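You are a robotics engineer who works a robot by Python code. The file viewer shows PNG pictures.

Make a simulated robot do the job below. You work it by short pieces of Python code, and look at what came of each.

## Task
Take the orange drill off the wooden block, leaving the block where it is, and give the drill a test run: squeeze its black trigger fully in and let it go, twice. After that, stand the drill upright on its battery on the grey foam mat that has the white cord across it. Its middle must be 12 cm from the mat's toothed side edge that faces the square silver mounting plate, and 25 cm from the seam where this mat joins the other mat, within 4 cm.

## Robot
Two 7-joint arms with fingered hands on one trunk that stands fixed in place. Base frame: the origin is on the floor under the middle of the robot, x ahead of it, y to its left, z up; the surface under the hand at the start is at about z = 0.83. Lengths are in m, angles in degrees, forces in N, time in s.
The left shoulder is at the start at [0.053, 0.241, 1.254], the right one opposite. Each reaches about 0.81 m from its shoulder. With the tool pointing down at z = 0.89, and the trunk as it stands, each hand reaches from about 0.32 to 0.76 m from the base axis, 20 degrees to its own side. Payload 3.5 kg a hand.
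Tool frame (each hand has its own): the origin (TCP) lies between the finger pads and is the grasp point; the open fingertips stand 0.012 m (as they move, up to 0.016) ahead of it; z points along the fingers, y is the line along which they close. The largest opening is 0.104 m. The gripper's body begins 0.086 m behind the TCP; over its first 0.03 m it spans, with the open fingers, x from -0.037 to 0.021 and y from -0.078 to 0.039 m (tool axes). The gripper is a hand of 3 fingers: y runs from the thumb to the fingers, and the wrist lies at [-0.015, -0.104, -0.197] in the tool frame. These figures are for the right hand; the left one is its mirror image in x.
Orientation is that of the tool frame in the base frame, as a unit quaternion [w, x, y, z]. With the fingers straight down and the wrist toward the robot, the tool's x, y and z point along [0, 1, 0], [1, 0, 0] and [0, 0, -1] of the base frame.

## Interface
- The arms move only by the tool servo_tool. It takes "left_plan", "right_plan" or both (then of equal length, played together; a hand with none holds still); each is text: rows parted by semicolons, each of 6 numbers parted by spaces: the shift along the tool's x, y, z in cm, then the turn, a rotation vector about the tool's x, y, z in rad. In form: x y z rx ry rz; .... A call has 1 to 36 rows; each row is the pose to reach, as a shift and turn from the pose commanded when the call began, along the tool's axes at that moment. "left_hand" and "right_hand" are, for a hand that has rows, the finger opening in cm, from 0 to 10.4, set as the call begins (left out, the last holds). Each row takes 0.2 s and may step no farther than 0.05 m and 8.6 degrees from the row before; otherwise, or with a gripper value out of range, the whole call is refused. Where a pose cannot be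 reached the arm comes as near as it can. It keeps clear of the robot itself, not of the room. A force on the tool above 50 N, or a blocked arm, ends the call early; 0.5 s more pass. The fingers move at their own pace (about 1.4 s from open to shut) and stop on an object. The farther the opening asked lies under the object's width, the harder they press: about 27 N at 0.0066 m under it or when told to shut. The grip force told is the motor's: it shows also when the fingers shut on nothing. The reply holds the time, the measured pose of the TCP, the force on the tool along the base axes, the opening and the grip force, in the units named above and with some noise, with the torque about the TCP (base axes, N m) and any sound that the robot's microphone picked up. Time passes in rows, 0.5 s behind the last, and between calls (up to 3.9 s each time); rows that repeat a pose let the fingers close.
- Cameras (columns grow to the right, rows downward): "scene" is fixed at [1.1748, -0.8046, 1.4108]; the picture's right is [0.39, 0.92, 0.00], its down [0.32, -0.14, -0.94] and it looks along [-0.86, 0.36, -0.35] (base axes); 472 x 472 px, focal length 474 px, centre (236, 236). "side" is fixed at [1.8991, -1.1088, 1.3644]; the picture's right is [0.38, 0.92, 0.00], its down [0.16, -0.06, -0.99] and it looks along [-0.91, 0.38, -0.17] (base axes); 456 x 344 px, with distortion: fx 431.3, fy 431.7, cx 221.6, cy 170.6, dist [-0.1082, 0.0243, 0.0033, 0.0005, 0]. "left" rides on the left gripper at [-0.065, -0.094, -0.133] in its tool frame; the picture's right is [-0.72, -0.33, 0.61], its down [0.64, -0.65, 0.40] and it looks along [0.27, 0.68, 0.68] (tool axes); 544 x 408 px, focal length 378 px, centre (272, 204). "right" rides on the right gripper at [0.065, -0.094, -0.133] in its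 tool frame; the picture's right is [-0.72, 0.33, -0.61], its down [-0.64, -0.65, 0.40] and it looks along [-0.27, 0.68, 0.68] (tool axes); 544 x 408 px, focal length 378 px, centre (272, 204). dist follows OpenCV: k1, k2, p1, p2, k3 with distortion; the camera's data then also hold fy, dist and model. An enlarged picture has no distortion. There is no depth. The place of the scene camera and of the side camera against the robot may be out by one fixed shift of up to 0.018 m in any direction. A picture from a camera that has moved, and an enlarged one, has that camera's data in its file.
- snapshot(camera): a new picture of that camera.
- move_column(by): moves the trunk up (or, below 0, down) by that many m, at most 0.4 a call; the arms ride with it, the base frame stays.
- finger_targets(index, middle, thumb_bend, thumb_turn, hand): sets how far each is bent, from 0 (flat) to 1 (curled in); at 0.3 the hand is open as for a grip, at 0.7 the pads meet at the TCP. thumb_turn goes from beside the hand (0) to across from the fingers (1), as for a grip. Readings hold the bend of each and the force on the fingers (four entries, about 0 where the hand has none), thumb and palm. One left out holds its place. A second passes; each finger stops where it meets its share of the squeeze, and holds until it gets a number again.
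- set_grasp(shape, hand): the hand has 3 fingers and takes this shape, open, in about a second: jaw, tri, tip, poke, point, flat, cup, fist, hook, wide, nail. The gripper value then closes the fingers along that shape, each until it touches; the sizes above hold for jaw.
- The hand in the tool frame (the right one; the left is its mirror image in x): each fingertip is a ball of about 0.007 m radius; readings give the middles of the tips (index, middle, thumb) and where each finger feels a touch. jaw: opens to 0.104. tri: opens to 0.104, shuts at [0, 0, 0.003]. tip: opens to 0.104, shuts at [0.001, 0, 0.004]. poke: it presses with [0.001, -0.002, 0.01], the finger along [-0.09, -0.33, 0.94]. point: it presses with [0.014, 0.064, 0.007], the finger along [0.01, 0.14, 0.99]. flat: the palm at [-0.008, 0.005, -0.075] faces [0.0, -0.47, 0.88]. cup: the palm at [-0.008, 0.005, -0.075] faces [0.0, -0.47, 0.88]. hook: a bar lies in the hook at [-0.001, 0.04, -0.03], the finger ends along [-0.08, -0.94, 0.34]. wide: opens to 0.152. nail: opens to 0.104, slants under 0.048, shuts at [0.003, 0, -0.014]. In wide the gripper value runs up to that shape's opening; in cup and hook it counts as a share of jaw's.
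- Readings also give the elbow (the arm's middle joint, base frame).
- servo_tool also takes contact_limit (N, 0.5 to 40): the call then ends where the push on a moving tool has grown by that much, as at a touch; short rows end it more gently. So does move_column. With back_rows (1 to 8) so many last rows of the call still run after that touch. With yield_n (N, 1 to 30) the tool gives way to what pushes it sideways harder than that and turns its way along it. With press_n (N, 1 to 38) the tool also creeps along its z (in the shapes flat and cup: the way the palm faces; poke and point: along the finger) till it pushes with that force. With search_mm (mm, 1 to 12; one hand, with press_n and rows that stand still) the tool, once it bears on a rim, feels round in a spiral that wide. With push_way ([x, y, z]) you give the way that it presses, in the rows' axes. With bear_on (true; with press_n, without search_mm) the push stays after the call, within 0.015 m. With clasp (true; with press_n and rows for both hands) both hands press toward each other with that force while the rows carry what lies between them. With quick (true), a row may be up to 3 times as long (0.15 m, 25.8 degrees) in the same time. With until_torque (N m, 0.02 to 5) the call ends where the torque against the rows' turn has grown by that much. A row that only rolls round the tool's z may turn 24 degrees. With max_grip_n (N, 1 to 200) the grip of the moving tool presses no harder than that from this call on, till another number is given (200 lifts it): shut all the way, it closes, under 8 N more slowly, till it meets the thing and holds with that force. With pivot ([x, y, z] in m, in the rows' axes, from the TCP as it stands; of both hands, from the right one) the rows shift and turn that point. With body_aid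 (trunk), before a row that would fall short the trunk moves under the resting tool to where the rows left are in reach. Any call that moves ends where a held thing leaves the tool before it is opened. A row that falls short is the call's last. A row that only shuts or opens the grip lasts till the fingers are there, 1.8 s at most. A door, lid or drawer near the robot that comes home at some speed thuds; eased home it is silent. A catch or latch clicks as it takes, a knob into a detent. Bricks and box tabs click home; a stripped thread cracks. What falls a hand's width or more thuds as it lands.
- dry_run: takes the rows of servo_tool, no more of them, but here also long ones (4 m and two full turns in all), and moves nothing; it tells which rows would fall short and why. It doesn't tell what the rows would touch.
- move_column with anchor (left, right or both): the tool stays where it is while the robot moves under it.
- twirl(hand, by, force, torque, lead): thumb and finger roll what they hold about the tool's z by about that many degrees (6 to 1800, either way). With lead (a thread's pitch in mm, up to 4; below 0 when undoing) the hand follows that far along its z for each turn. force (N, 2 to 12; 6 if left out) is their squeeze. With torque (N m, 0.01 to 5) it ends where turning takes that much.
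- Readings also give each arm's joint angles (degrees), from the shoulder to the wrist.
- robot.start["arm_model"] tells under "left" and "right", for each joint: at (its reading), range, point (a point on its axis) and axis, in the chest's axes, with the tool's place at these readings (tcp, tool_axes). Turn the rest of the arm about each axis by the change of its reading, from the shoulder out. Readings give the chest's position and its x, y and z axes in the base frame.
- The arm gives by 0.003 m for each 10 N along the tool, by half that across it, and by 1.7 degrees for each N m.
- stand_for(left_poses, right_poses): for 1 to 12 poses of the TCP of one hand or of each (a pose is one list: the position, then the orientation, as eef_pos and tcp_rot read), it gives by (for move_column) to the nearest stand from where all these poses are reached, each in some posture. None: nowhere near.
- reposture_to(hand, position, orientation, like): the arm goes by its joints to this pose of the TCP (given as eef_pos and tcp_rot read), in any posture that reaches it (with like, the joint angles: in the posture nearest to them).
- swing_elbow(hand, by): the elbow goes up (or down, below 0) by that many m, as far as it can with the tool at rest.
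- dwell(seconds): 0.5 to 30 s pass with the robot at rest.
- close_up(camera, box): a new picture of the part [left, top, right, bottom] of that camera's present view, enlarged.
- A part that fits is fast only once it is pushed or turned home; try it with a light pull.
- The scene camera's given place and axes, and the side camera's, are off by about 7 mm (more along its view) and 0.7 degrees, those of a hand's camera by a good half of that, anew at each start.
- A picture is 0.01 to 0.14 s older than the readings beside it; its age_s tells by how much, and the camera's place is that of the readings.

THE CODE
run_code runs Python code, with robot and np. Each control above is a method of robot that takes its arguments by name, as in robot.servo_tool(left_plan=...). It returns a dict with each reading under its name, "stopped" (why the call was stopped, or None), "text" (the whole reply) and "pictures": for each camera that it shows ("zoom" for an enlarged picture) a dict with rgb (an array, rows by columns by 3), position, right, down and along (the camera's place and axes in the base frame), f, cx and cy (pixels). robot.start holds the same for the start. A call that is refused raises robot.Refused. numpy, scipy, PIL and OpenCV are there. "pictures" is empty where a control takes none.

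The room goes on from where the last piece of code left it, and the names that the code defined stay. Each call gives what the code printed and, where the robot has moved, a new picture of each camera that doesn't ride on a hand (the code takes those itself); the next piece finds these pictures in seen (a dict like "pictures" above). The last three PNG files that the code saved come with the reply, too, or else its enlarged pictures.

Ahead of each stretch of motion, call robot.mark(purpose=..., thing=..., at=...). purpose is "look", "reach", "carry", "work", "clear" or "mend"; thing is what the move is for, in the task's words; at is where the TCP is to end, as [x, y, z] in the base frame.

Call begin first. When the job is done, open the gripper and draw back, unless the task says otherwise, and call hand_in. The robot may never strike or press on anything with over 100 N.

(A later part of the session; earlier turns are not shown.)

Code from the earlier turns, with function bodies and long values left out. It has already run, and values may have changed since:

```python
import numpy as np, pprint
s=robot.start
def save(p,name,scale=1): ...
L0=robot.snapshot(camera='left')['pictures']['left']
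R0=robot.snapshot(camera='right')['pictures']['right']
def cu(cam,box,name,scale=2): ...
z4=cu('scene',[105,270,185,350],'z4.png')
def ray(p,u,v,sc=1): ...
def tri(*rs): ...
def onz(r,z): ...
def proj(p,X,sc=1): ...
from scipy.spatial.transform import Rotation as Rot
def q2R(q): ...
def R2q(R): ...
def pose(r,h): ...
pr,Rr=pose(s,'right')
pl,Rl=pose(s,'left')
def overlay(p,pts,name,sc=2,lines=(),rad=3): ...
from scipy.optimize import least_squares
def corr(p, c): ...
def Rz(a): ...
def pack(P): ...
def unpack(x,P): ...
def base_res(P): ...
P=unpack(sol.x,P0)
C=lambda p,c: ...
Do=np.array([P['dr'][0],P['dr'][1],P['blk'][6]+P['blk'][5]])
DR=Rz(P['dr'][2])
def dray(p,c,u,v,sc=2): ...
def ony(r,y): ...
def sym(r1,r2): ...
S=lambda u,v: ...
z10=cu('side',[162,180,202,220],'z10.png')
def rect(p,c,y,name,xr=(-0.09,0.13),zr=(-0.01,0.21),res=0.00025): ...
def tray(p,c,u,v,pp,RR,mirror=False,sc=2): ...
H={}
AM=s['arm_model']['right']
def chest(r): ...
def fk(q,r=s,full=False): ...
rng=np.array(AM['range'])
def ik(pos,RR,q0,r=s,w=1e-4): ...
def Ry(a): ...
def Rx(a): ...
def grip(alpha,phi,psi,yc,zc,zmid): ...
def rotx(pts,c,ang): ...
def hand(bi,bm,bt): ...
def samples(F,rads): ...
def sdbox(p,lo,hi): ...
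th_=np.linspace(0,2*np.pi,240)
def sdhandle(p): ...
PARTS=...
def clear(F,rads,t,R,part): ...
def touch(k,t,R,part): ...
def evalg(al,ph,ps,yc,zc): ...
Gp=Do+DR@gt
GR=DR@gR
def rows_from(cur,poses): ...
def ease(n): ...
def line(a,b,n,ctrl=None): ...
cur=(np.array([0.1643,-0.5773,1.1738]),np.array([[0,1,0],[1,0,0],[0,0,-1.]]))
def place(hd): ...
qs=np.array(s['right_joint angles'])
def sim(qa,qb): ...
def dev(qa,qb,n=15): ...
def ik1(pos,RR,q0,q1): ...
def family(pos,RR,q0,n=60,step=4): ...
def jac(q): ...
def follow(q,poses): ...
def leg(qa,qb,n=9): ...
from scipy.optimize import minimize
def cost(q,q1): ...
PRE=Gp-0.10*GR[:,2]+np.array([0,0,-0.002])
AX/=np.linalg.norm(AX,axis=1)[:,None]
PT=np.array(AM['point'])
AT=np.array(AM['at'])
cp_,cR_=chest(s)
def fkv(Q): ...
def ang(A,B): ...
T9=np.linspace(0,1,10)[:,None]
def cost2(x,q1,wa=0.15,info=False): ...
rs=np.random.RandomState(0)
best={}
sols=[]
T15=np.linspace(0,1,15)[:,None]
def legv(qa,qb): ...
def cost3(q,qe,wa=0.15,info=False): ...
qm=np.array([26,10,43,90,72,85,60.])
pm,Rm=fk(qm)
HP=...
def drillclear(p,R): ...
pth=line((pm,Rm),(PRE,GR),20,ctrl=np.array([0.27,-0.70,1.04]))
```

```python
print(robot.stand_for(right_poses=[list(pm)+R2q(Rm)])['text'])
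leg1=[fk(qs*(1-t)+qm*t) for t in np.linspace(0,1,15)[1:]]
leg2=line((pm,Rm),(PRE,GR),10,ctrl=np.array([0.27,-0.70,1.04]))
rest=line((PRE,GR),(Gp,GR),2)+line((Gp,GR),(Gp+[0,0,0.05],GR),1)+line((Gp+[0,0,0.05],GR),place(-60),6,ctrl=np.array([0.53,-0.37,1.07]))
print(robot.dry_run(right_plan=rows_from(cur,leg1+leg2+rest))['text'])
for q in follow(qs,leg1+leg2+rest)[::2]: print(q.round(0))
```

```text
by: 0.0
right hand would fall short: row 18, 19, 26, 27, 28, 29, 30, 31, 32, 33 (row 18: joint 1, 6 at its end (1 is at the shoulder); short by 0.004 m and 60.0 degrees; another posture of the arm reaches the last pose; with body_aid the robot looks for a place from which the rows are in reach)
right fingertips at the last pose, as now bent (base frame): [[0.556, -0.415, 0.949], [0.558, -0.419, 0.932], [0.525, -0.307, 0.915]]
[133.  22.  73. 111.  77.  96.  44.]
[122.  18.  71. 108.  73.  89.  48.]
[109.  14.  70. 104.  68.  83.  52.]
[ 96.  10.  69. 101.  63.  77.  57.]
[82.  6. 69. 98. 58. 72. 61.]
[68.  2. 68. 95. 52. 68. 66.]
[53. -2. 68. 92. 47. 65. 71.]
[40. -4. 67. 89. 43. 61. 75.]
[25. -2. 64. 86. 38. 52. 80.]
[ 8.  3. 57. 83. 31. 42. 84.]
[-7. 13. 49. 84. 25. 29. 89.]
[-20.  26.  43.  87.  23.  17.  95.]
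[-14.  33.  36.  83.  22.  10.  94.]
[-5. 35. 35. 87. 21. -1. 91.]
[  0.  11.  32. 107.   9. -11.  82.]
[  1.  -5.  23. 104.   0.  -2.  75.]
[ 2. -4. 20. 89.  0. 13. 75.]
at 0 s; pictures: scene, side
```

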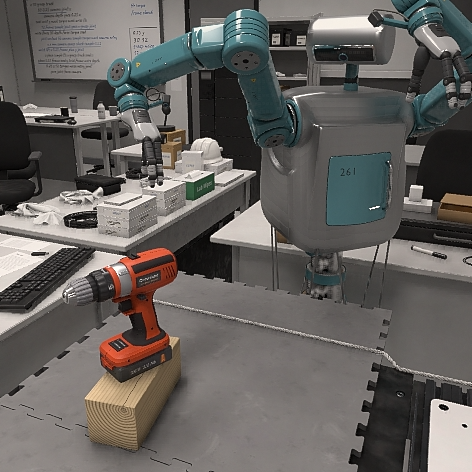

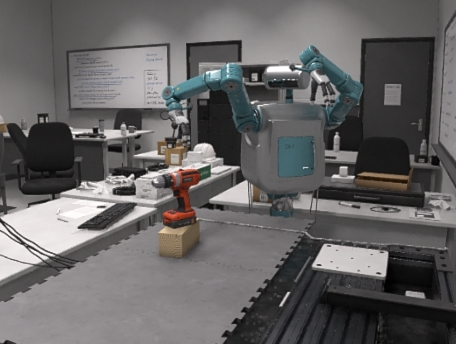

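```python
def cost4(q,qe,q2min,q1max,wa=0.12,info=False):
    Q=np.vstack([qs*(1-T9)+q*T9,(q*(1-T9)+qe*T9)[1:]]);p,R,el,wr=fkv(Q)
    L=np.linalg.norm(np.diff(p,axis=0),axis=1).sum();A=ang(R[1:],R[:-1]).sum();Le=np.linalg.norm(np.diff(el,axis=0),axis=1).sum()
    d=(p-Do)@DR
    c=L+wa*A+0.2*Le+200*np.sum(np.maximum(0,d[:,1]+0.075)**2)+200*np.sum(np.maximum(0,1.0-p[:,2])**2)
    c+=1e-3*np.sum(np.maximum(0,np.abs(q-rng.mean(1))-(np.ptp(rng,axis=1)/2-18))**2)+1e-2*max(0,q2min-q[1])**2+1e-2*max(0,q[0]-q1max)**2
    if info: return q.round(0),'c %.3f L %.2f A %.0f'%(c,L,np.degrees(A)),p[9].round(3),el[9].round(2)
    return c
CAND=[]
for qe0 in ([-32,44,30,87,71,24,62],[2,14,65,87,99,-33,-8]):
  qe=ik(PRE,GR,np.array(qe0,float))[0]
  for q2min,q1max in [(25,30),(25,55),(38,30),(38,60)]:
    res=[]
    for k in range(4):
        x0=np.clip((qs+qe)/2+rs.randn(7)*30,rng[:,0],rng[:,1])
        o=minimize(cost4,x0,args=(qe,q2min,q1max),method='BFGS',options=dict(maxiter=150,eps=1e-3,gtol=1e-6));res.append((o.fun,o.x))
    res.sort(key=lambda a:a[0]);q=res[0][1];CAND.append((q,qe))
    print(len(CAND)-1,*cost4(q,qe,q2min,q1max,info=True),np.round(legv(qs,q),2),np.round(legv(q,qe),2),'clr %.2f'%min(drillclear(*fk(qs*(1-t)+q*t)) for t in np.linspace(0,1,11)),'flange',(fk(q)[1]@[0,.6,.8]).round(1))
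```

```text
0 [24. 25. 35. 71. 76. 97. 70.] c 1.290 L 0.57 A 270 [ 0.21  -0.677  1.141] [ 0.16 -0.38  1.01] [  0.27 151.7    0.1    1.14  -0.23] [  0.3  118.68   0.09   1.01  -0.08] clr 0.04 flange [-0.7 -0.6  0.3]
1 [24. 25. 35. 71. 76. 97. 70.] c 1.290 L 0.57 A 270 [ 0.21  -0.677  1.141] [ 0.16 -0.38  1.01] [  0.27 151.69   0.1    1.14  -0.23] [  0.3  118.69   0.09   1.01  -0.08] clr 0.04 flange [-0.7 -0.6  0.3]
2 [14. 38. 30. 60. 83. 98. 82.] c 1.330 L 0.61 A 274 [ 0.182 -0.724  1.153] [ 0.11 -0.44  1.03] [  0.3  164.61   0.1    1.15  -0.24] [  0.31 109.05   0.08   1.01  -0.08] clr 0.05 flange [-0.6 -0.5  0.6]
3 [14. 38. 30. 60. 83. 98. 82.] c 1.330 L 0.61 A 274 [ 0.182 -0.724  1.153] [ 0.11 -0.44  1.03] [  0.3  164.62   0.1    1.15  -0.24] [  0.31 109.05   0.08   1.01  -0.08] clr 0.05 flange [-0.6 -0.5  0.6]
4 [ 30.  25.  43.  92. 106.  97.  43.] c 1.263 L 0.59 A 262 [ 0.18  -0.718  1.133] [ 0.18 -0.39  1.02] [  0.22 124.64   0.07   1.13  -0.24] [  0.36 137.27   0.12   1.01  -0.08] clr 0.09 flange [-0.7 -0.7 -0.3]
5 [55. 25. 49. 78. 97. 97. 44.] c 1.261 L 0.59 A 260 [ 0.209 -0.726  1.142] [ 0.27 -0.39  1.1 ] [  0.22 106.3    0.06   1.14  -0.24] [  0.37 153.54   0.12   1.01  -0.08] clr 0.12 flange [-0.7 -0.5 -0.5]
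6 [ 30.  38.  42.  85. 123.  98.  50.] c 1.333 L 0.65 A 262 [ 0.173 -0.778  1.151] [ 0.17 -0.44  1.06] [  0.27 119.07   0.07   1.15  -0.24] [  0.38 143.1    0.11   1.01  -0.08] clr 0.12 flange [-0.6 -0.7 -0.4]
7 [ 40.  38.  44.  81. 122.  98.  50.] c 1.332 L 0.66 A 261 [ 0.184 -0.783  1.154] [ 0.2  -0.44  1.08] [  0.27 109.55   0.07   1.15  -0.24] [  0.39 151.22   0.11   1.01  -0.08] clr 0.15 flange [-0.5 -0.7 -0.5]
at 0 s; pictures: none, as the robot has not moved
```

```python
robot.mark(purpose='reach',thing='orange drill',at=[round(float(v),3) for v in PRE])
for i in (4,6,7,5):
    qm=CAND[i][0];pm,Rm=fk(qm)
    try:
        r=robot.reposture_to(hand='right',position=[float(v) for v in pm],orientation=[float(v) for v in R2q(Rm)],like=[float(v) for v in qm])
        print(i,qm.round(0),pm,r['text']); rM=r; break
    except robot.Refused as ex: print(i,'refused',ex)
```

```text
4 [ 30.  25.  43.  92. 106.  97.  43.] [ 0.1798 -0.7177  1.133 ] t: 2.6
left_eef_pos: [0.4414, -0.0875, 1.3379]
left_tcp_rot: [0.0, 0.707, 0.707, -0.001]
left_wrist_force: [0.4, 0.7, -0.1]
left_ft_torque: [0.01, -0.03, -0.01]
left_width: 0.1037
left_grip_force: 0.1
left_shape: jaw
left_bend: [0.3, 0.3, 0.3, 0.97]
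left_finger forces: [0.0, 0.0, 0.1, 0.0, 0.1, 0.1]
left_fingertips: [[-0.0058, 0.058, 0.0029], [0.0111, 0.0593, 0.004], [-0.0003, -0.0583, 0.0022]]
left_joint angles: [118.7, -10.5, -59.3, 70.2, 64.0, -115.1, 71.2]
left_elbow: [0.3155, 0.1582, 1.3855]
right_eef_pos: [0.1805, -0.7186, 1.1326]
right_tcp_rot: [0.336, -0.131, -0.57, 0.738]
right_wrist_force: [1.0, 0.8, -0.1]
right_ft_torque: [-0.01, 0.0, 0.01]
right_width: 0.1036
right_grip_force: 0.1
right_shape: jaw
right_bend: [0.3, 0.3, 0.3, 0.97]
right_finger forces: [0.1, 0.0, 0.0, 0.0, 0.1, 0.1]
right_fingertips: [[0.0058, 0.0584, 0.0032], [-0.0101, 0.0589, 0.0041], [-0.0007, -0.0591, 0.0018]]
right_joint angles: [67.4, 4.2, 79.8, 91.9, 61.5, 52.8, 47.5]
right_elbow: [0.3194, -0.2891, 1.1198]
trunk travel left (down, up): [-0.35, 0.404]
chest position: [0.0336, 0.0006, 1.2567]
chest axes: [[0.9959, 0.0, -0.0903], [0.0, 1.0, 0.0], [0.0903, 0.0, 0.9959]]
at 3 s; pictures: scene, side
```

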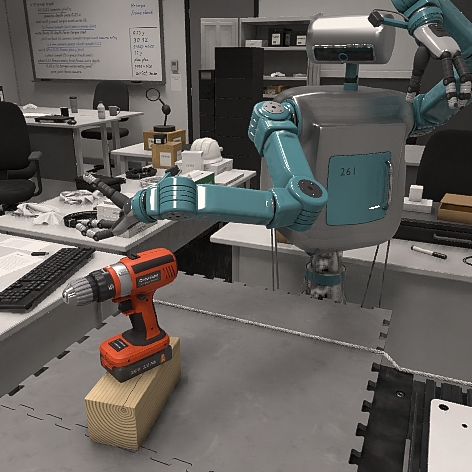

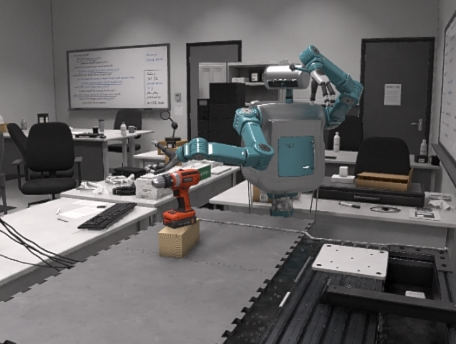

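```python
cur=(pm,Rm); qn=np.array(rM['right_joint angles'])
print(fk(qn,rM)[0],pose(rM,'right')[0],np.degrees(ang(pose(rM,'right')[1],Rm)),np.degrees(ang(Rm,GR)))
leg2=line(cur,(PRE,GR),24,ctrl=np.array([0.27,-0.76,1.04]))
print([round(float(drillclear(*a)),2) for a in leg2])
rest=line((PRE,GR),(Gp,GR),2)+line((Gp,GR),(Gp+[0,0,0.05],GR),1)+line((Gp+[0,0,0.05],GR),place(-60),7,ctrl=np.array([0.53,-0.37,1.07]))
print(robot.dry_run(right_plan=rows_from(cur,leg2+rest))['text'])
for q in follow(qn,leg2+rest)[1::2]: print(q.round(0),fk(q,full=True)[2][3].round(2))
for qe in sols[::12]: print(qe.round(0),np.round(legv(qn,qe),3))
```

```text
[ 0.181  -0.7171  1.1325] [ 0.1805 -0.7186  1.1326] 0.3952238690234058 136.64933707063904
[0.09, 0.09, 0.09, 0.1, 0.1, 0.11, 0.12, 0.13, 0.13, 0.12, 0.11, 0.1, 0.09, 0.09, 0.08, 0.07, 0.06, 0.06, 0.05, 0.05, 0.05, 0.05, 0.05, 0.05]
every row is in reach
right fingertips at the last pose, as now bent (base frame): [[0.556, -0.415, 0.948], [0.558, -0.42, 0.932], [0.524, -0.307, 0.915]]
[63.  2. 80. 92. 61. 49. 48.] [ 0.31 -0.28  1.1 ]
[56.  1. 79. 92. 61. 44. 50.] [ 0.29 -0.27  1.07]
[48. -1. 77. 92. 59. 39. 52.] [ 0.26 -0.26  1.04]
[38. -1. 74. 90. 56. 34. 56.] [ 0.23 -0.26  1.01]
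[28. -1. 70. 89. 53. 30. 61.] [ 0.18 -0.27  0.98]
[17.  2. 64. 88. 50. 27. 66.] [ 0.13 -0.28  0.96]
[ 7.  6. 58. 87. 46. 25. 71.] [ 0.08 -0.3   0.96]
[-2. 11. 52. 86. 44. 23. 75.] [ 0.03 -0.32  0.96]
[-10.  18.  47.  86.  41.  21.  78.] [-0.   -0.35  0.98]
[-17.  24.  43.  86.  40.  19.  81.] [-0.03 -0.38  1.  ]
[-22.  30.  40.  87.  39.  17.  83.] [-0.04 -0.41  1.02]
[-26.  35.  38.  87.  38.  15.  85.] [-0.05 -0.43  1.04]
[-5. 35. 29. 78. 35. 10. 78.] [ 0.04 -0.43  1.01]
[-2. 24. 37. 96. 31. -7. 71.] [ 0.04 -0.38  0.98]
[  2.   3.  31. 109.  19. -11.  63.] [ 0.06 -0.27  0.95]
[  1.  -5.  22. 102.  15.   1.  60.] [ 0.06 -0.22  0.95]
[ 1. -1. 17. 89. 16. 13. 62.] [ 0.06 -0.24  0.95]
[  40.    9.  102.   87. -118.   73.  164.] [  0.548 179.079   0.162   1.013  -0.073]
[ 19.   9.  82.  87.  80. -52.  -8.] [  0.345 137.582   0.109   1.013  -0.076]
[  2.  14.  65.  87.  99. -33.  -8.] [  0.35  137.052   0.11    1.013  -0.076]
[-15.  24.  49.  87. -37.  15. 146.] [  0.499 153.498   0.16    1.013  -0.069]
[-32.  42.  32.  87.  64.  23.  67.] [  0.499 144.755   0.152   1.013  -0.076]
[-15.  24.  49.  87. 146. -15. -35.] [  0.375 137.442   0.121   1.013  -0.076]
[ -28.   36.   37.   87. -134.  -17. -101.] [  0.549 426.091   0.19    1.013  -0.076]
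[ -54.   69.   15.   87.  -78.  -55. -119.] [  0.653 437.636   0.23    1.013  -0.076]
[ -28.   92.  -36.   87.  -58.  -77. -109.] [  0.977 441.957   0.358   1.013   0.085]
[  47.   91. -109.   87.  -60.  -75. -110.] [  1.508 425.902   0.575   1.013   0.274]
at 3 s; pictures: scene, side
```

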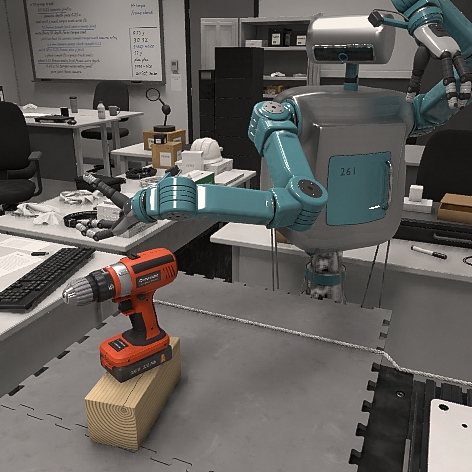

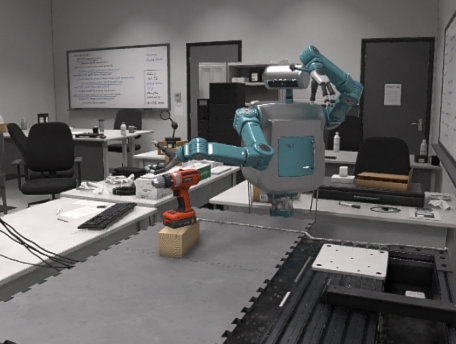

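```python
def show(r,h='right'):
    print('t',r['t'],'stopped',r['stopped'])
    for k in ('eef_pos','tcp_rot','wrist_force','ft_torque','width','grip_force','bend','finger forces','fingertips','joint angles','elbow'): print(' ',k,r.get(h+'_'+k))
    for l in r['text'].split('\n'):
        if not (l.startswith('left_') or l.startswith('t:') or l.startswith('chest') or l.startswith('trunk') or any(l.startswith('right_'+k) for k in ('eef_pos','tcp_rot','wrist_force','ft_torque','width','grip_force','bend','finger forces','fingertips','joint angles','elbow','shape'))): print('  >>',l)
robot.mark(purpose='reach',thing='orange drill',at=[round(float(v),3) for v in PRE])
r=robot.servo_tool(right_plan=rows_from(cur,leg2)); show(r); rA=r
cur=(PRE,GR); print(PRE,np.round(R2q(GR),3))
RA=robot.snapshot(camera='right')['pictures']['right']; save(RA,'RA.png',2)
a1=cu('scene',[80,250,200,370],'a1.png')
a2=cu('side',[140,160,230,240],'a2.png')
```

```text
t 7.9 stopped None
  eef_pos [0.3725, -0.6699, 1.0131]
  tcp_rot [0.052, 0.708, 0.119, 0.695]
  wrist_force [0.7, -0.9, 0.1]
  ft_torque [0.01, 0.0, 0.02]
  width 0.1036
  grip_force 0.1
  bend [0.3, 0.3, 0.3, 0.97]
  finger forces [0.1, 0.1, 0.0, 0.0, 0.0, 0.0]
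  fingertips [[0.0058, 0.0584, 0.0032], [-0.0101, 0.0589, 0.0041], [-0.0007, -0.0591, 0.0018]]
  joint angles [-26.3, 34.8, 37.9, 87.2, 38.8, 15.5, 84.3]
  elbow [-0.053, -0.4304, 1.0394]
  >> right joints allow a turn about the tool's z of: [170.0, -70.0]
[ 0.3727 -0.6709  1.0131] [0.053 0.706 0.118 0.696]
a1.png {'position': array([ 1.1748, -0.8046,  1.4108]), 'right': array([0.3889, 0.9213, 0.    ]), 'down': array([ 0.3245, -0.137 , -0.9359]), 'along': array([-0.8623,  0.3639, -0.3522]), 'f': 1863.9, 'cx': 613.6, 'cy': -55.1, 'age_s': 0.12} (472, 472, 3)
a2.png {'position': array([ 1.8991, -1.1088,  1.3644]), 'right': array([0.3823, 0.924 , 0.    ]), 'down': array([ 0.1563, -0.0647, -0.9856]), 'along': array([-0.9107,  0.3768, -0.1692]), 'f': 1861.0, 'cx': 386.9, 'cy': 46.2, 'age_s': 0.1} (347, 456, 3)
at 8 s; pictures: scene, side, RA.png, a1.png, a2.png
```

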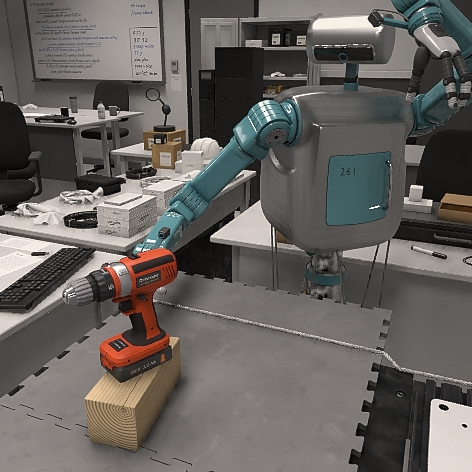

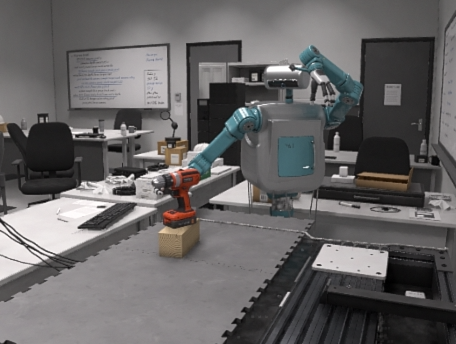

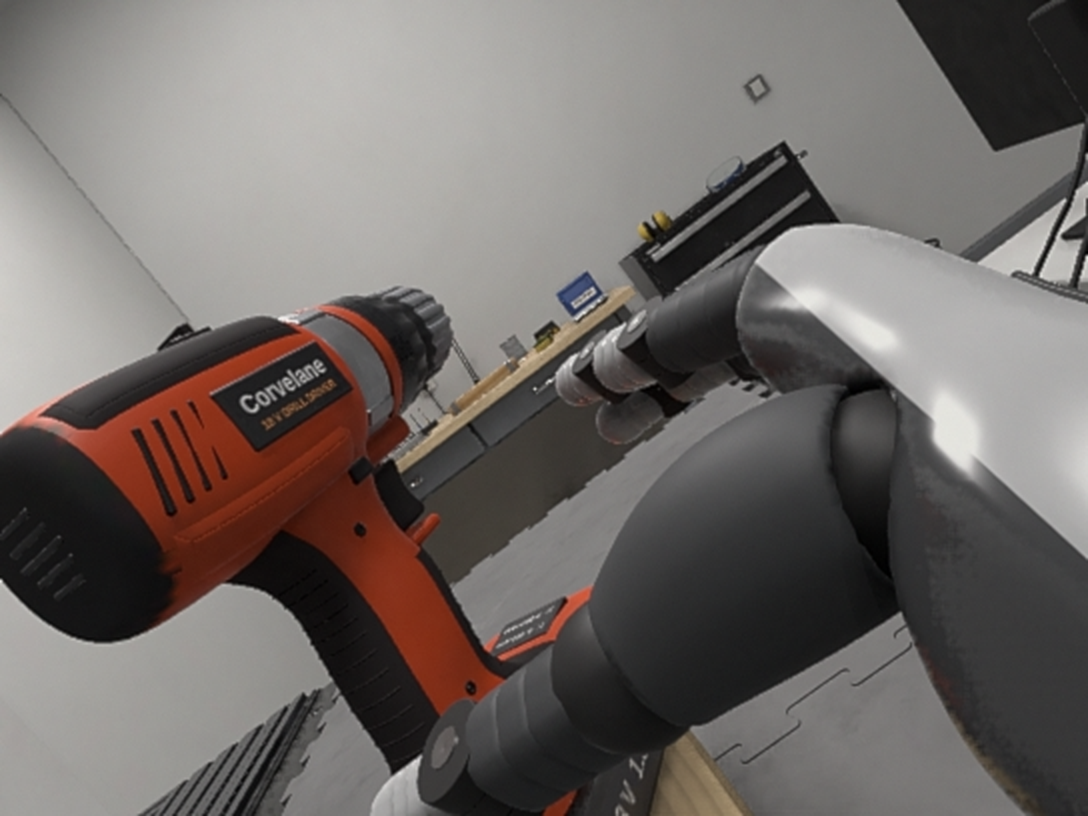

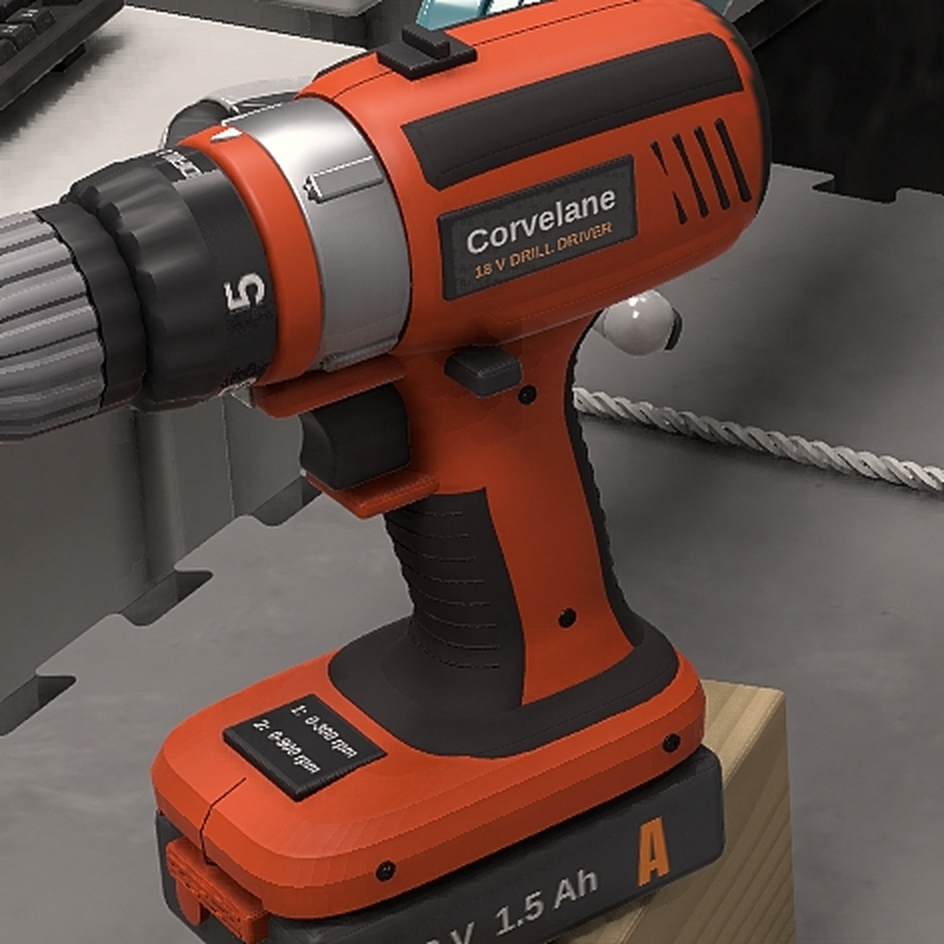

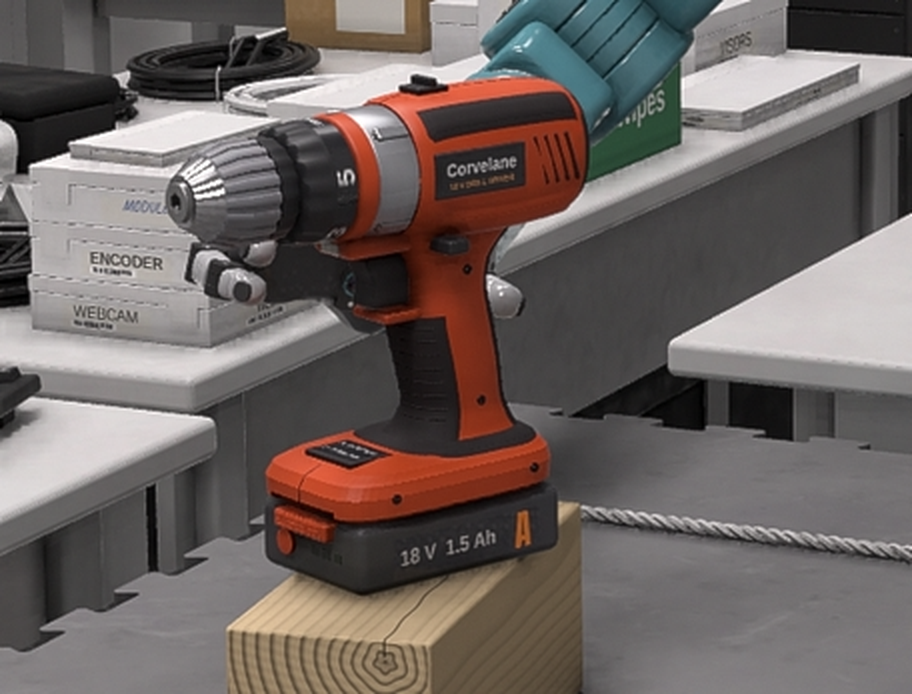

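```python
b1=cu('right',[140,165,340,315],'b1.png')
a3=cu('side',[155,180,215,225],'a3.png')
dpts=np.array([[0.0212,-0.011,0.1085],[0.0212,-0.011,0.1053],[0.024,-0.007,0.110],[0.024,-0.007,0.131],[-0.0179,-0.015,0.1217],[-0.0238,-0.015,0.0655],[0.0066,-0.027,0.1565],[-0.0392,-0.027,0.1557],[0.0342,-0.005,0.1314]])
pA,RAm=pose(rA,'right'); tA=[pA+RAm@np.array(t) for t in rA['right_fingertips']]
overlay(C(RA,'right'),list(Do+dpts@DR.T)+tA,'o1.png')
print(proj(C(a1,'scene'),tA,2),proj(C(a2,'side'),tA,2),proj(C(a3,'side'),tA,2),proj(C(b1,'right'),tA,2))
print(proj(C(b1,'right'),Do+dpts@DR.T,2))
```

```text
b1.png {'position': array([ 0.2325, -0.5761,  1.0572]), 'right': array([-0.5838, -0.545 , -0.6018]), 'down': array([ 0.3359,  0.5127, -0.7901]), 'along': array([ 0.7392, -0.6633, -0.1163]), 'f': 1027.9, 'cx': 359.0, 'cy': 106.1, 'age_s': 0.114} (408, 544, 3)
a3.png {'position': array([ 1.8991, -1.1088,  1.3644]), 'right': array([0.3823, 0.924 , 0.    ]), 'down': array([ 0.1563, -0.0647, -0.9856]), 'along': array([-0.9107,  0.3768, -0.1692]), 'f': 3265.0, 'cx': 505.8, 'cy': -68.7, 'age_s': 0.1} (347, 456, 3)
[[158.1782 294.4779]
 [145.772  360.7453]
 [642.0623 323.3795]] [[261.46   250.6679]
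 [253.0928 287.24  ]
 [504.7887 300.8259]] [[112.7337 140.2705]
 [ 98.054  204.4337]
 [539.6377 228.2692]] [[ 816.0617  130.619 ]
 [ 918.7967  228.6947]
 [ 367.6793 1333.8853]]
[[420.053  482.4266]
 [436.1092 502.3004]
 [401.4685 475.8419]
 [296.4232 345.9831]
 [203.5956 551.9165]
 [509.4278 985.4775]
 [188.3232 152.9874]
 [-75.6132 335.4185]
 [323.6791 316.468 ]]
at 8 s; pictures: b1.png, a3.png, o1.png
```

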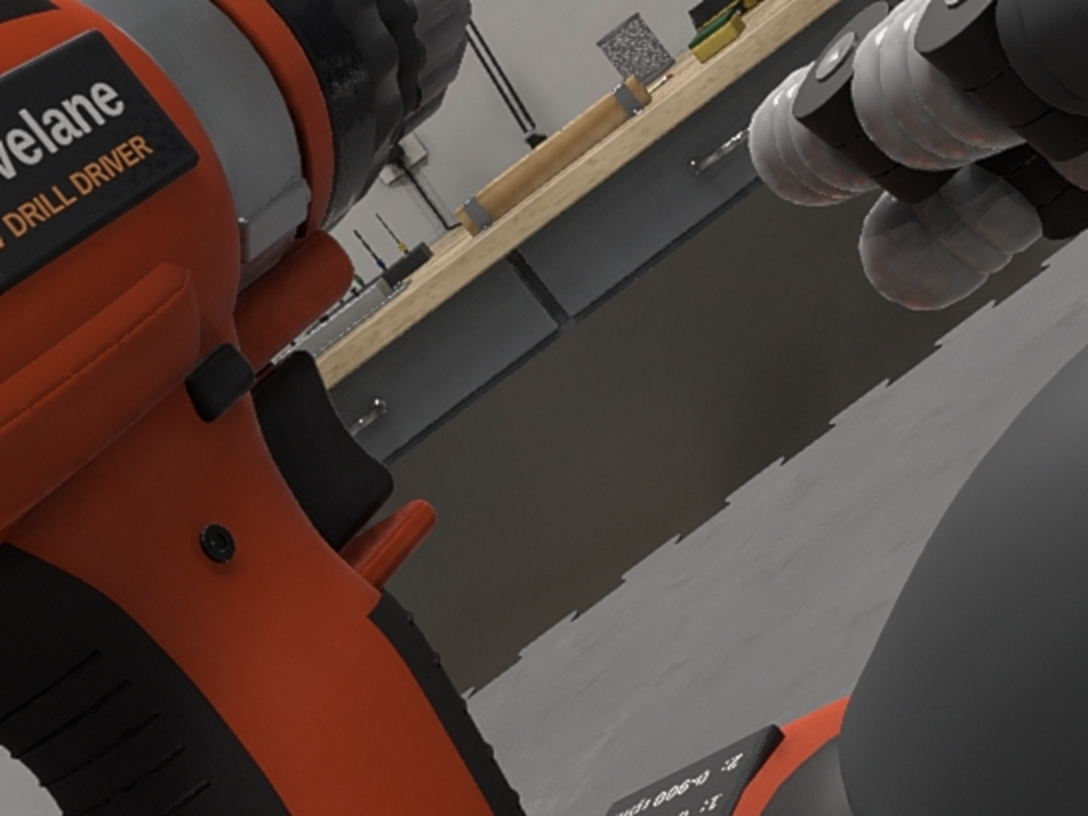

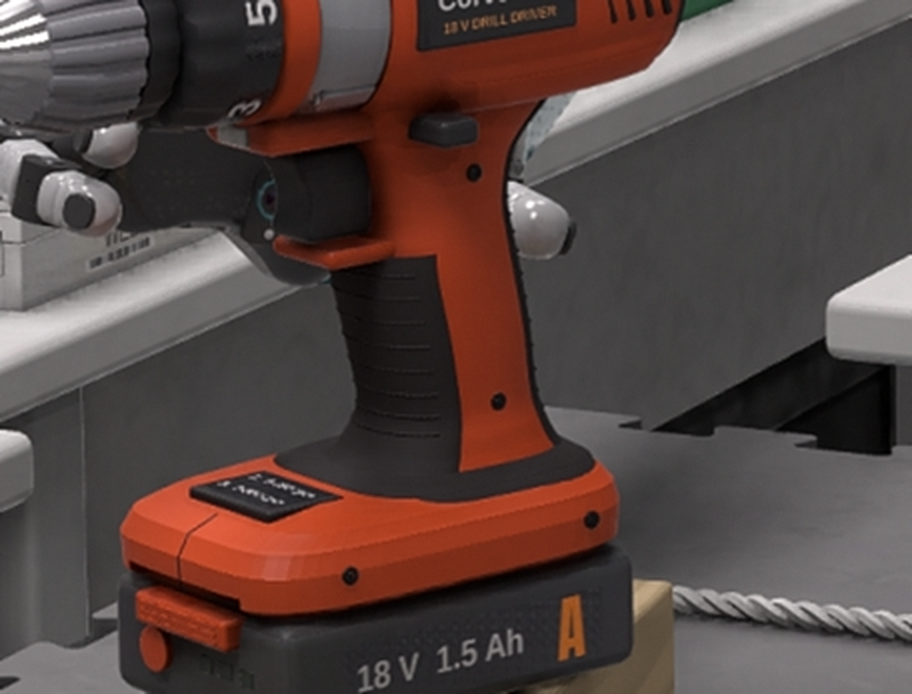

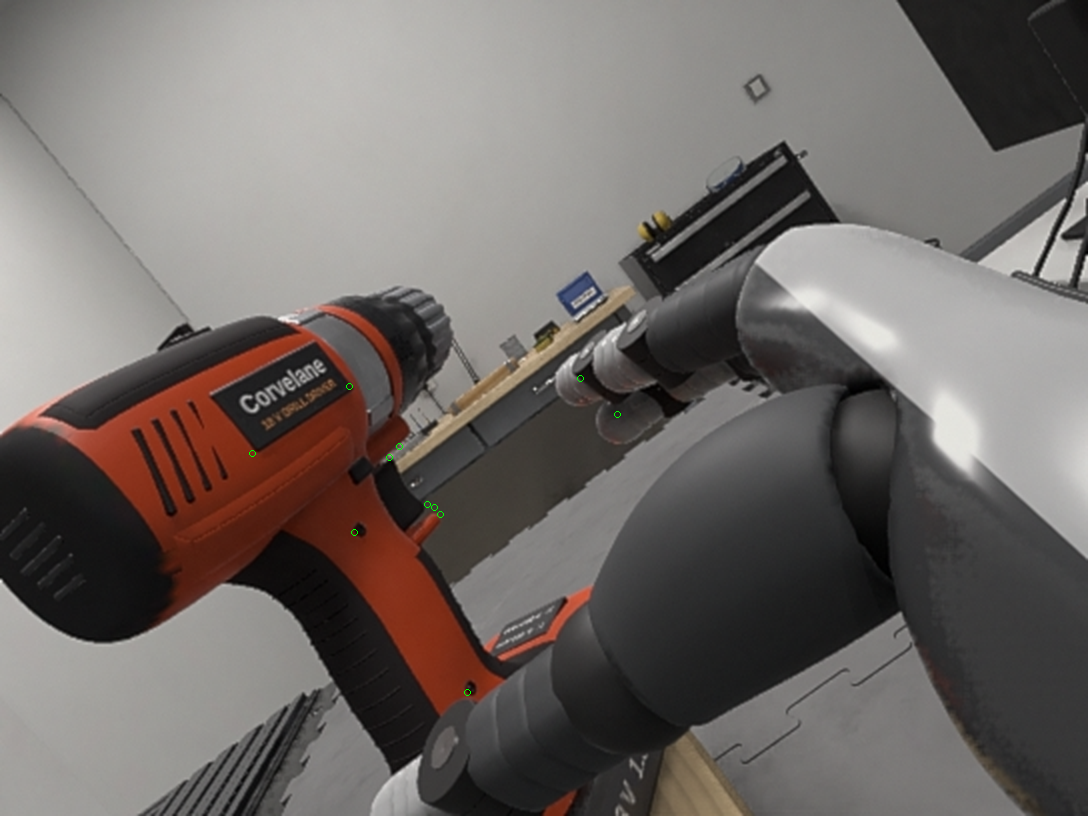

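```python
def avgcam(n=16):
    ps=[robot.snapshot(camera='right')['pictures']['right'] for i in range(n)]
    pos=np.array([p['position'] for p in ps]);A=np.array([np.stack([p['right'],p['down'],p['along']],1) for p in ps])
    U,_,Vt=np.linalg.svd(A.mean(0));return pos.mean(0),U@Vt,pos.std(0),A.std(0).max()
cpA,cRA,sd1,sd2=avgcam(); print(cpA,sd1,sd2)
camt=np.array([0.065,-0.094,-0.133])
print('cmd',PRE+GR@camt,'read',pA+RAm@camt, 'start',pr+Rr@camt,R0['position'])
A0=np.stack([R0['right'],R0['down'],R0['along']],1)
print(Rr.T@A0); print(GR.T@cRA); print(RAm.T@cRA); print(GR.T@(cpA-PRE),Rr.T@(R0['position']-pr), Rl.T@(L0['position']-pl))
```

```text
[ 0.2325 -0.5761  1.0572] [0. 0. 0.] 2.220446049250313e-16
cmd [ 0.2317 -0.5763  1.0572] read [ 0.2315 -0.5756  1.0577] start [ 0.0703 -0.5123  1.3068] [ 0.0708 -0.5118  1.3066]
[[-0.7208 -0.6398 -0.2668]
 [ 0.3252 -0.652   0.6849]
 [-0.6122  0.4069  0.678 ]]
[[-0.7174 -0.6424 -0.2695]
 [ 0.3283 -0.653   0.6825]
 [-0.6145  0.4012  0.6793]]
[[-0.7192 -0.6413 -0.2674]
 [ 0.3268 -0.6518  0.6843]
 [-0.6132  0.4047  0.6784]]
[ 0.0651 -0.0942 -0.1322] [ 0.0655 -0.0935 -0.1328] [-0.0665 -0.0952 -0.1318]
at 8 s; pictures: none, as the robot has not moved
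```

```python
P1=dict(P); P1.update(s1=np.array([-0.0179,0.015,0.1217]),s2=np.array([-0.0238,0.015,0.0655]),lip=np.array([0.0212,0.011,0.1053,0.1085]),dA=np.zeros(3),trg=np.array([0.024,0.006,0.111]))
def res1(P):
    R=base_res(P)
    def ob(p,cam,X,uv,sig,sc=2): R.extend((proj(corr(p,P[cam]),X,sc)-np.array(uv))/sig)
    z=P['blk'][6]+P['blk'][5];dx,dy,dh=P['dr']
    def D(v,side=1): return np.array([dx,dy,z])+Rz(dh)@(np.array(v)*[1,side,1])
    dA=P['dA']; R.extend(dA/0.0005)
    ob(z4,'scene',D(P['s1']),(496,356),2);ob(a3,'side',D(P['s1']),(473,173),2);ob(b1,'right',D(P['s1'],-1)+dA,(217,543),2)
    ob(z4,'scene',D(P['s2']),(555,691),2);ob(a3,'side',D(P['s2']),(498,401),2);ob(RA,'right',D(P['s2'],-1)+dA,(471,688),1.5)
    lx,lw,lb,lt=P['lip']
    ob(z4,'scene',D([lx,lw,lb]),(247,542),4);ob(z4,'scene',D([lx,lw,lt]),(243,520),4);ob(z4,'scene',D([lx,-lw,lt]),(160,472),4)
    ob(z10,'side',D([lx,lw,lb]),(366,303),3);ob(z10,'side',D([lx,lw,lt]),(366,285),3);ob(z10,'side',D([lx,-lw,lt]),(300,266),3);ob(z10,'side',D([lx,-lw,lb]),(300,279),3)
    ob(b1,'right',D([lx,-lw,lb])+dA,(439,520),4);ob(b1,'right',D([lx,-lw,lt])+dA,(427,499),4)
    ob(z4,'scene',D(P['trg']),(205,499),4);ob(z4,'scene',D(P['trg'],-1),(158,467),4);ob(b1,'right',D(P['trg'],-1)+dA,(396,485),5)
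    to=P['tipoff'][0]
    ob(a1,'scene',tA[2]+GR[:,2]*to,(643,323),3);ob(a3,'side',tA[2]+GR[:,2]*to,(540,228),4);ob(a3,'side',tA[1]+GR[:,2]*to,(93,208),3)
    return R
sol=least_squares(lambda x:np.array(res1(unpack(x,P1))),pack(P1),x_scale=0.01)
P=unpack(sol.x,P1); sd=unpack(np.sqrt(np.diag(np.linalg.inv(sol.jac.T@sol.jac))),P1)
for k in P: print(k,P[k],sd[k])
print(2*sol.cost,len(sol.fun)); print(np.round(sol.fun[131:],1))
Do_old=Do.copy(); Do=np.array([P['dr'][0],P['dr'][1],P['blk'][6]+P['blk'][5]]); DR=Rz(P['dr'][2]); print(Do,Do_old,np.degrees(P['dr'][2]))
# handle silhouettes -> tangent offsets
for p,c,uvs in [(b1,'right',[(440,660),(522,805)]),(RA,'right',[(300,630),(345,700),(385,765)]),(z4,'scene',[(282,540),(300,590),(320,660),(570,360),(590,450),(615,570)]),(z10,'side',[(368,320),(380,380),(390,440),(567,230),(585,330),(597,420)])]:
    for uv in uvs:
        o,d=dray(p,c,*uv); n=np.array([-d[1],d[0],0]);n/=np.linalg.norm(n)
        t=((np.array([-0.016,0])-o[:2])@d[:2])/(d[:2]@d[:2]);X=o+t*d
        if n[0]<0:n=-n
        xc=-0.0155+(X[2]-0.095)*0.14
        print(c,uv,'z %.3f'%X[2],'offset %.4f'%((X-[xc,0,0])@n),'model %.4f'%np.hypot(0.023*n[0],0.016*n[1]),n[:2].round(2))
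```

```text
scene [ 0.0083  0.001   0.0141  0.0088 -0.0053 -0.0073] [0.0027 0.0023 0.0013 0.0025 0.0027 0.001 ]
side [ 0.0054 -0.0027  0.0086 -0.0004 -0.0083 -0.0006] [0.0048 0.0039 0.0037 0.0025 0.0028 0.0018]
right [-0.0009 -0.0002 -0.0003 -0.0078 -0.0031  0.0035] [0.0008 0.0008 0.0015 0.002  0.0024 0.0023]
blk [ 0.4648 -0.6841 -0.6279  0.1982  0.084   0.0836  0.8306] [0.0008 0.0005 0.0029 0.0006 0.0004 0.0005 0.0008]
dr [ 0.4578 -0.6813 -1.2233] [0.0008 0.0006 0.0067]
scr [0.07   0.0359 0.0393] [0.0005 0.0006 0.0006]
teeth [ 0.5379 -0.2396 -0.783   0.0625] [0.0014 0.0015 0.0046 0.0003]
tipoff [0.0003] [0.0007]
chuck [0.1113 0.1664] [0.0007 0.0009]
seamend [ 0.8018 -0.4838] [0.0023 0.0017]
topz [0.1943] [0.0015]
s1 [-0.0167  0.0167  0.1225] [0.0005 0.0004 0.0005]
s2 [-0.0226  0.0169  0.0667] [0.0005 0.0005 0.0005]
lip [0.0207 0.0111 0.1047 0.1077] [0.0004 0.0003 0.0006 0.0005]
dA [ 0.      0.0001 -0.0004] [0.0005 0.0005 0.0004]
trg [0.0239 0.0063 0.1106] [0.0005 0.0005 0.0006]
43.957139234550326 176
[ 0.1  0.2 -0.8 -0.3  0.2  0.6 -0.3 -0.1  0.  -0.2 -0.3  0.1 -0.   0.4
  0.2 -0.1  0.5  0.5  1.2  0.9 -1.6 -0.5 -0.8 -0.6  0.4 -0.   0.5  0.1
  1.   0.1 -0.7 -0.7 -0.1 -0.1  0.3  0.2 -0.  -0.1 -0.2 -0.7  0.1 -0.4
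  0.   1.  -1.4]
[ 0.4578 -0.6813  0.9142] [ 0.4576 -0.6818  0.9144] -70.08710039860696
right (440, 660) z 0.095 offset 0.0217 model 0.0195 [ 0.67 -0.74]
right (522, 805) z 0.075 offset 0.0204 model 0.0196 [ 0.68 -0.73]
right (300, 630) z 0.109 offset -0.0215 model 0.0207 [ 0.79 -0.61]
right (345, 700) z 0.085 offset -0.0219 model 0.0207 [ 0.8 -0.6]
right (385, 765) z 0.063 offset -0.0226 model 0.0208 [ 0.81 -0.59]
scene (282, 540) z 0.090 offset 0.0226 model 0.0216 [ 0.88 -0.47]
scene (300, 590) z 0.081 offset 0.0217 model 0.0216 [ 0.88 -0.47]
scene (320, 660) z 0.069 offset 0.0212 model 0.0216 [ 0.88 -0.48]
scene (570, 360) z 0.114 offset -0.0222 model 0.0213 [ 0.85 -0.52]
scene (590, 450) z 0.099 offset -0.0225 model 0.0213 [ 0.85 -0.52]
scene (615, 570) z 0.079 offset -0.0226 model 0.0213 [ 0.85 -0.53]
side (368, 320) z 0.093 offset 0.0224 model 0.0209 [ 0.81 -0.59]
side (380, 380) z 0.081 offset 0.0217 model 0.0209 [ 0.81 -0.59]
side (390, 440) z 0.068 offset 0.0213 model 0.0209 [ 0.81 -0.59]
side (567, 230) z 0.111 offset -0.0206 model 0.0207 [ 0.79 -0.61]
side (585, 330) z 0.090 offset -0.0216 model 0.0207 [ 0.79 -0.61]
side (597, 420) z 0.071 offset -0.0217 model 0.0207 [ 0.79 -0.61]
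at 8 s; pictures: none, as the robot has not moved
```

```python
pw=2.4
EL=np.stack([0.023*np.sign(np.cos(th_))*np.abs(np.cos(th_))**(2/pw),0.017*np.sign(np.sin(th_))*np.abs(np.sin(th_))**(2/pw)],1)
def sdhandle(p):
    xc=-0.0155+(p[:,2]-0.095)*0.15
    q=np.stack([p[:,0]-xc,p[:,1]],1)
    d=np.linalg.norm(q[:,None]-EL[None],axis=-1).min(1)
    return np.where(np.abs(q[:,0]/0.023)**pw+np.abs(q[:,1]/0.017)**pw<1,-d,d)
PARTS['lip']=([0.0,-0.0111,0.1047],[0.0207,0.0111,0.1077])
gt,gR=evalg(15,13,5,0.001,-0.020)
Gp=Do+DR@gt;GR2=DR@gR; print(Gp,np.degrees(ang(GR,GR2)))
robot.mark(purpose='reach',thing='orange drill',at=[round(float(v),3) for v in Gp])
r=robot.finger_targets(index=0.2,hand='right'); show(r)
```

```text
(15, 13, 5, 0.001, -0.02) bm 0.64 1 [0.0149 0.0041 0.0945] bt 0.53 1 [-0.0469  0.0078  0.0929] bi 0.27 0.35 [ 0.0212 -0.0118  0.1168] lipm 1.2 ulip 3.1 wrist 0.063
[ 0.4723 -0.6613  1.0116] 0.13910792053003182
t 8.8 stopped None
  eef_pos [0.3728, -0.6702, 1.0133]
  tcp_rot [0.053, 0.707, 0.12, 0.695]
  wrist_force [-0.2, -0.6, -0.1]
  ft_torque [0.01, 0.0, 0.01]
  width 0.1174
  grip_force 0.0
  bend [0.2, 0.3, 0.29, 0.97]
  finger forces [0.1, 0.1, 0.0, 0.0, 0.0, 0.1]
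  fingertips [[0.0081, 0.0732, -0.0045], [-0.0101, 0.0589, 0.0041], [-0.0007, -0.0591, 0.0018]]
  joint angles [-26.3, 34.8, 37.9, 87.1, 38.8, 15.5, 84.3]
  elbow [-0.0541, -0.4271, 1.0395]
  >> right_mean force: [0.18, 0.2, 0.1]
at 9 s; pictures: scene, side
```

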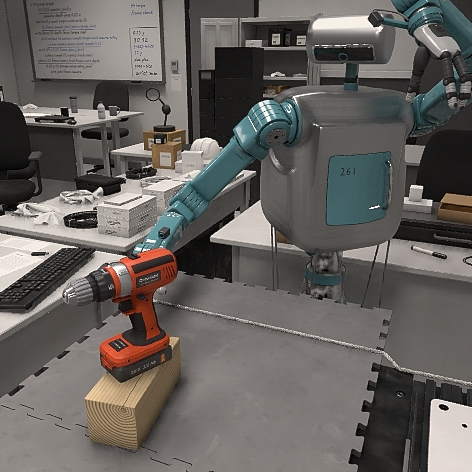

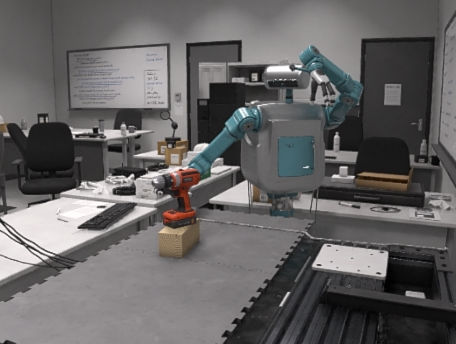

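```python
def ind(pos,R,v): return (pos+np.array(v)@R.T-Do)@DR
print(ind(Gp,GR2,r['right_fingertips']))
It=np.array(r['right_fingertips'][0]);Il=np.array([H['iK']*(1-t)+It*t for t in np.linspace(0,1,20)])
for b in np.linspace(0.1,0,6):
    w=ind(Gp-b*GR2[:,2],GR2,Il)
    print('%.2f ulip %.1f trig %.1f barrel %.1f'%(b,1e3*(sdbox(w,[0,-0.011,0.131],[0.04,0.011,0.139]).min()-0.008),1e3*(sdbox(w,*PARTS['trig']).min()-0.008),1e3*(np.hypot(w[:,1],w[:,2]-0.1664).min()-0.026-0.008)))
pth=line(cur,(Gp,GR2),8)
r=robot.servo_tool(right_plan=rows_from(cur,pth),max_grip_n=3,contact_limit=4); show(r); rB=r
if r['stopped'] is None: cur=(Gp,GR2)
print(ind(*pose(r,'right'),r['right_fingertips']))
RB=robot.snapshot(camera='right')['pictures']['right']; save(RB,'RB.png',2)
a1=cu('scene',[100,265,190,355],'a1.png')
a2=cu('side',[155,175,215,225],'a2.png')
```

```text
[[ 0.0521 -0.0007  0.1229]
 [ 0.0449  0.0095  0.1016]
 [-0.0688  0.0363  0.0826]]
0.10 ulip 78.6 trig 82.4 barrel 71.6
0.08 ulip 59.3 trig 63.5 barrel 54.3
0.06 ulip 40.1 trig 45.3 barrel 38.1
0.04 ulip 21.3 trig 29.0 barrel 23.9
0.02 ulip 5.7 trig 17.8 barrel 13.4
0.00 ulip 1.2 trig 8.0 barrel 9.5
t 13.4 stopped None
  eef_pos [0.4736, -0.6606, 1.0115]
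  tcp_rot [0.053, 0.708, 0.119, 0.694]
  wrist_force [-0.4, -0.5, -0.3]
  ft_torque [0.03, 0.01, -0.01]
  width 0.1073
  grip_force 0.6
  bend [0.27, 0.3, 0.33, 0.97]
  finger forces [0.4, 0.0, 0.1, 0.0, 0.0, 0.0]
  fingertips [[0.0071, 0.064, 0.0012], [-0.0101, 0.0589, 0.0041], [-0.0007, -0.0591, 0.0018]]
  joint angles [-4.6, 35.3, 28.9, 77.4, 36.1, 9.9, 77.2]
  elbow [0.0357, -0.4275, 1.0151]
  >> right_touch: [[0.0104, 0.0479, -0.0161], -, -]
  >> right joints allow a turn about the tool's z of: [150.0, -50.0]
[[ 0.0449  0.0084  0.1195]
 [ 0.0447  0.0109  0.1015]
 [-0.069   0.0378  0.0824]]
a1.png {'position': array([ 1.1748, -0.8046,  1.4108]), 'right': array([0.3889, 0.9213, 0.    ]), 'down': array([ 0.3245, -0.137 , -0.9359]), 'along': array([-0.8623,  0.3639, -0.3522]), 'f': 2485.2, 'cx': 713.2, 'cy': -152.1, 'age_s': 0.108} (472, 472, 3)
a2.png {'position': array([ 1.8991, -1.1088,  1.3644]), 'right': array([0.3823, 0.924 , 0.    ]), 'down': array([ 0.1563, -0.0647, -0.9856]), 'along': array([-0.9107,  0.3768, -0.1692]), 'f': 2984.2, 'cx': 481.9, 'cy': -30.5, 'age_s': 0.121} (347, 456, 3)
at 13 s; pictures: scene, side, RB.png, a1.png, a2.png
```

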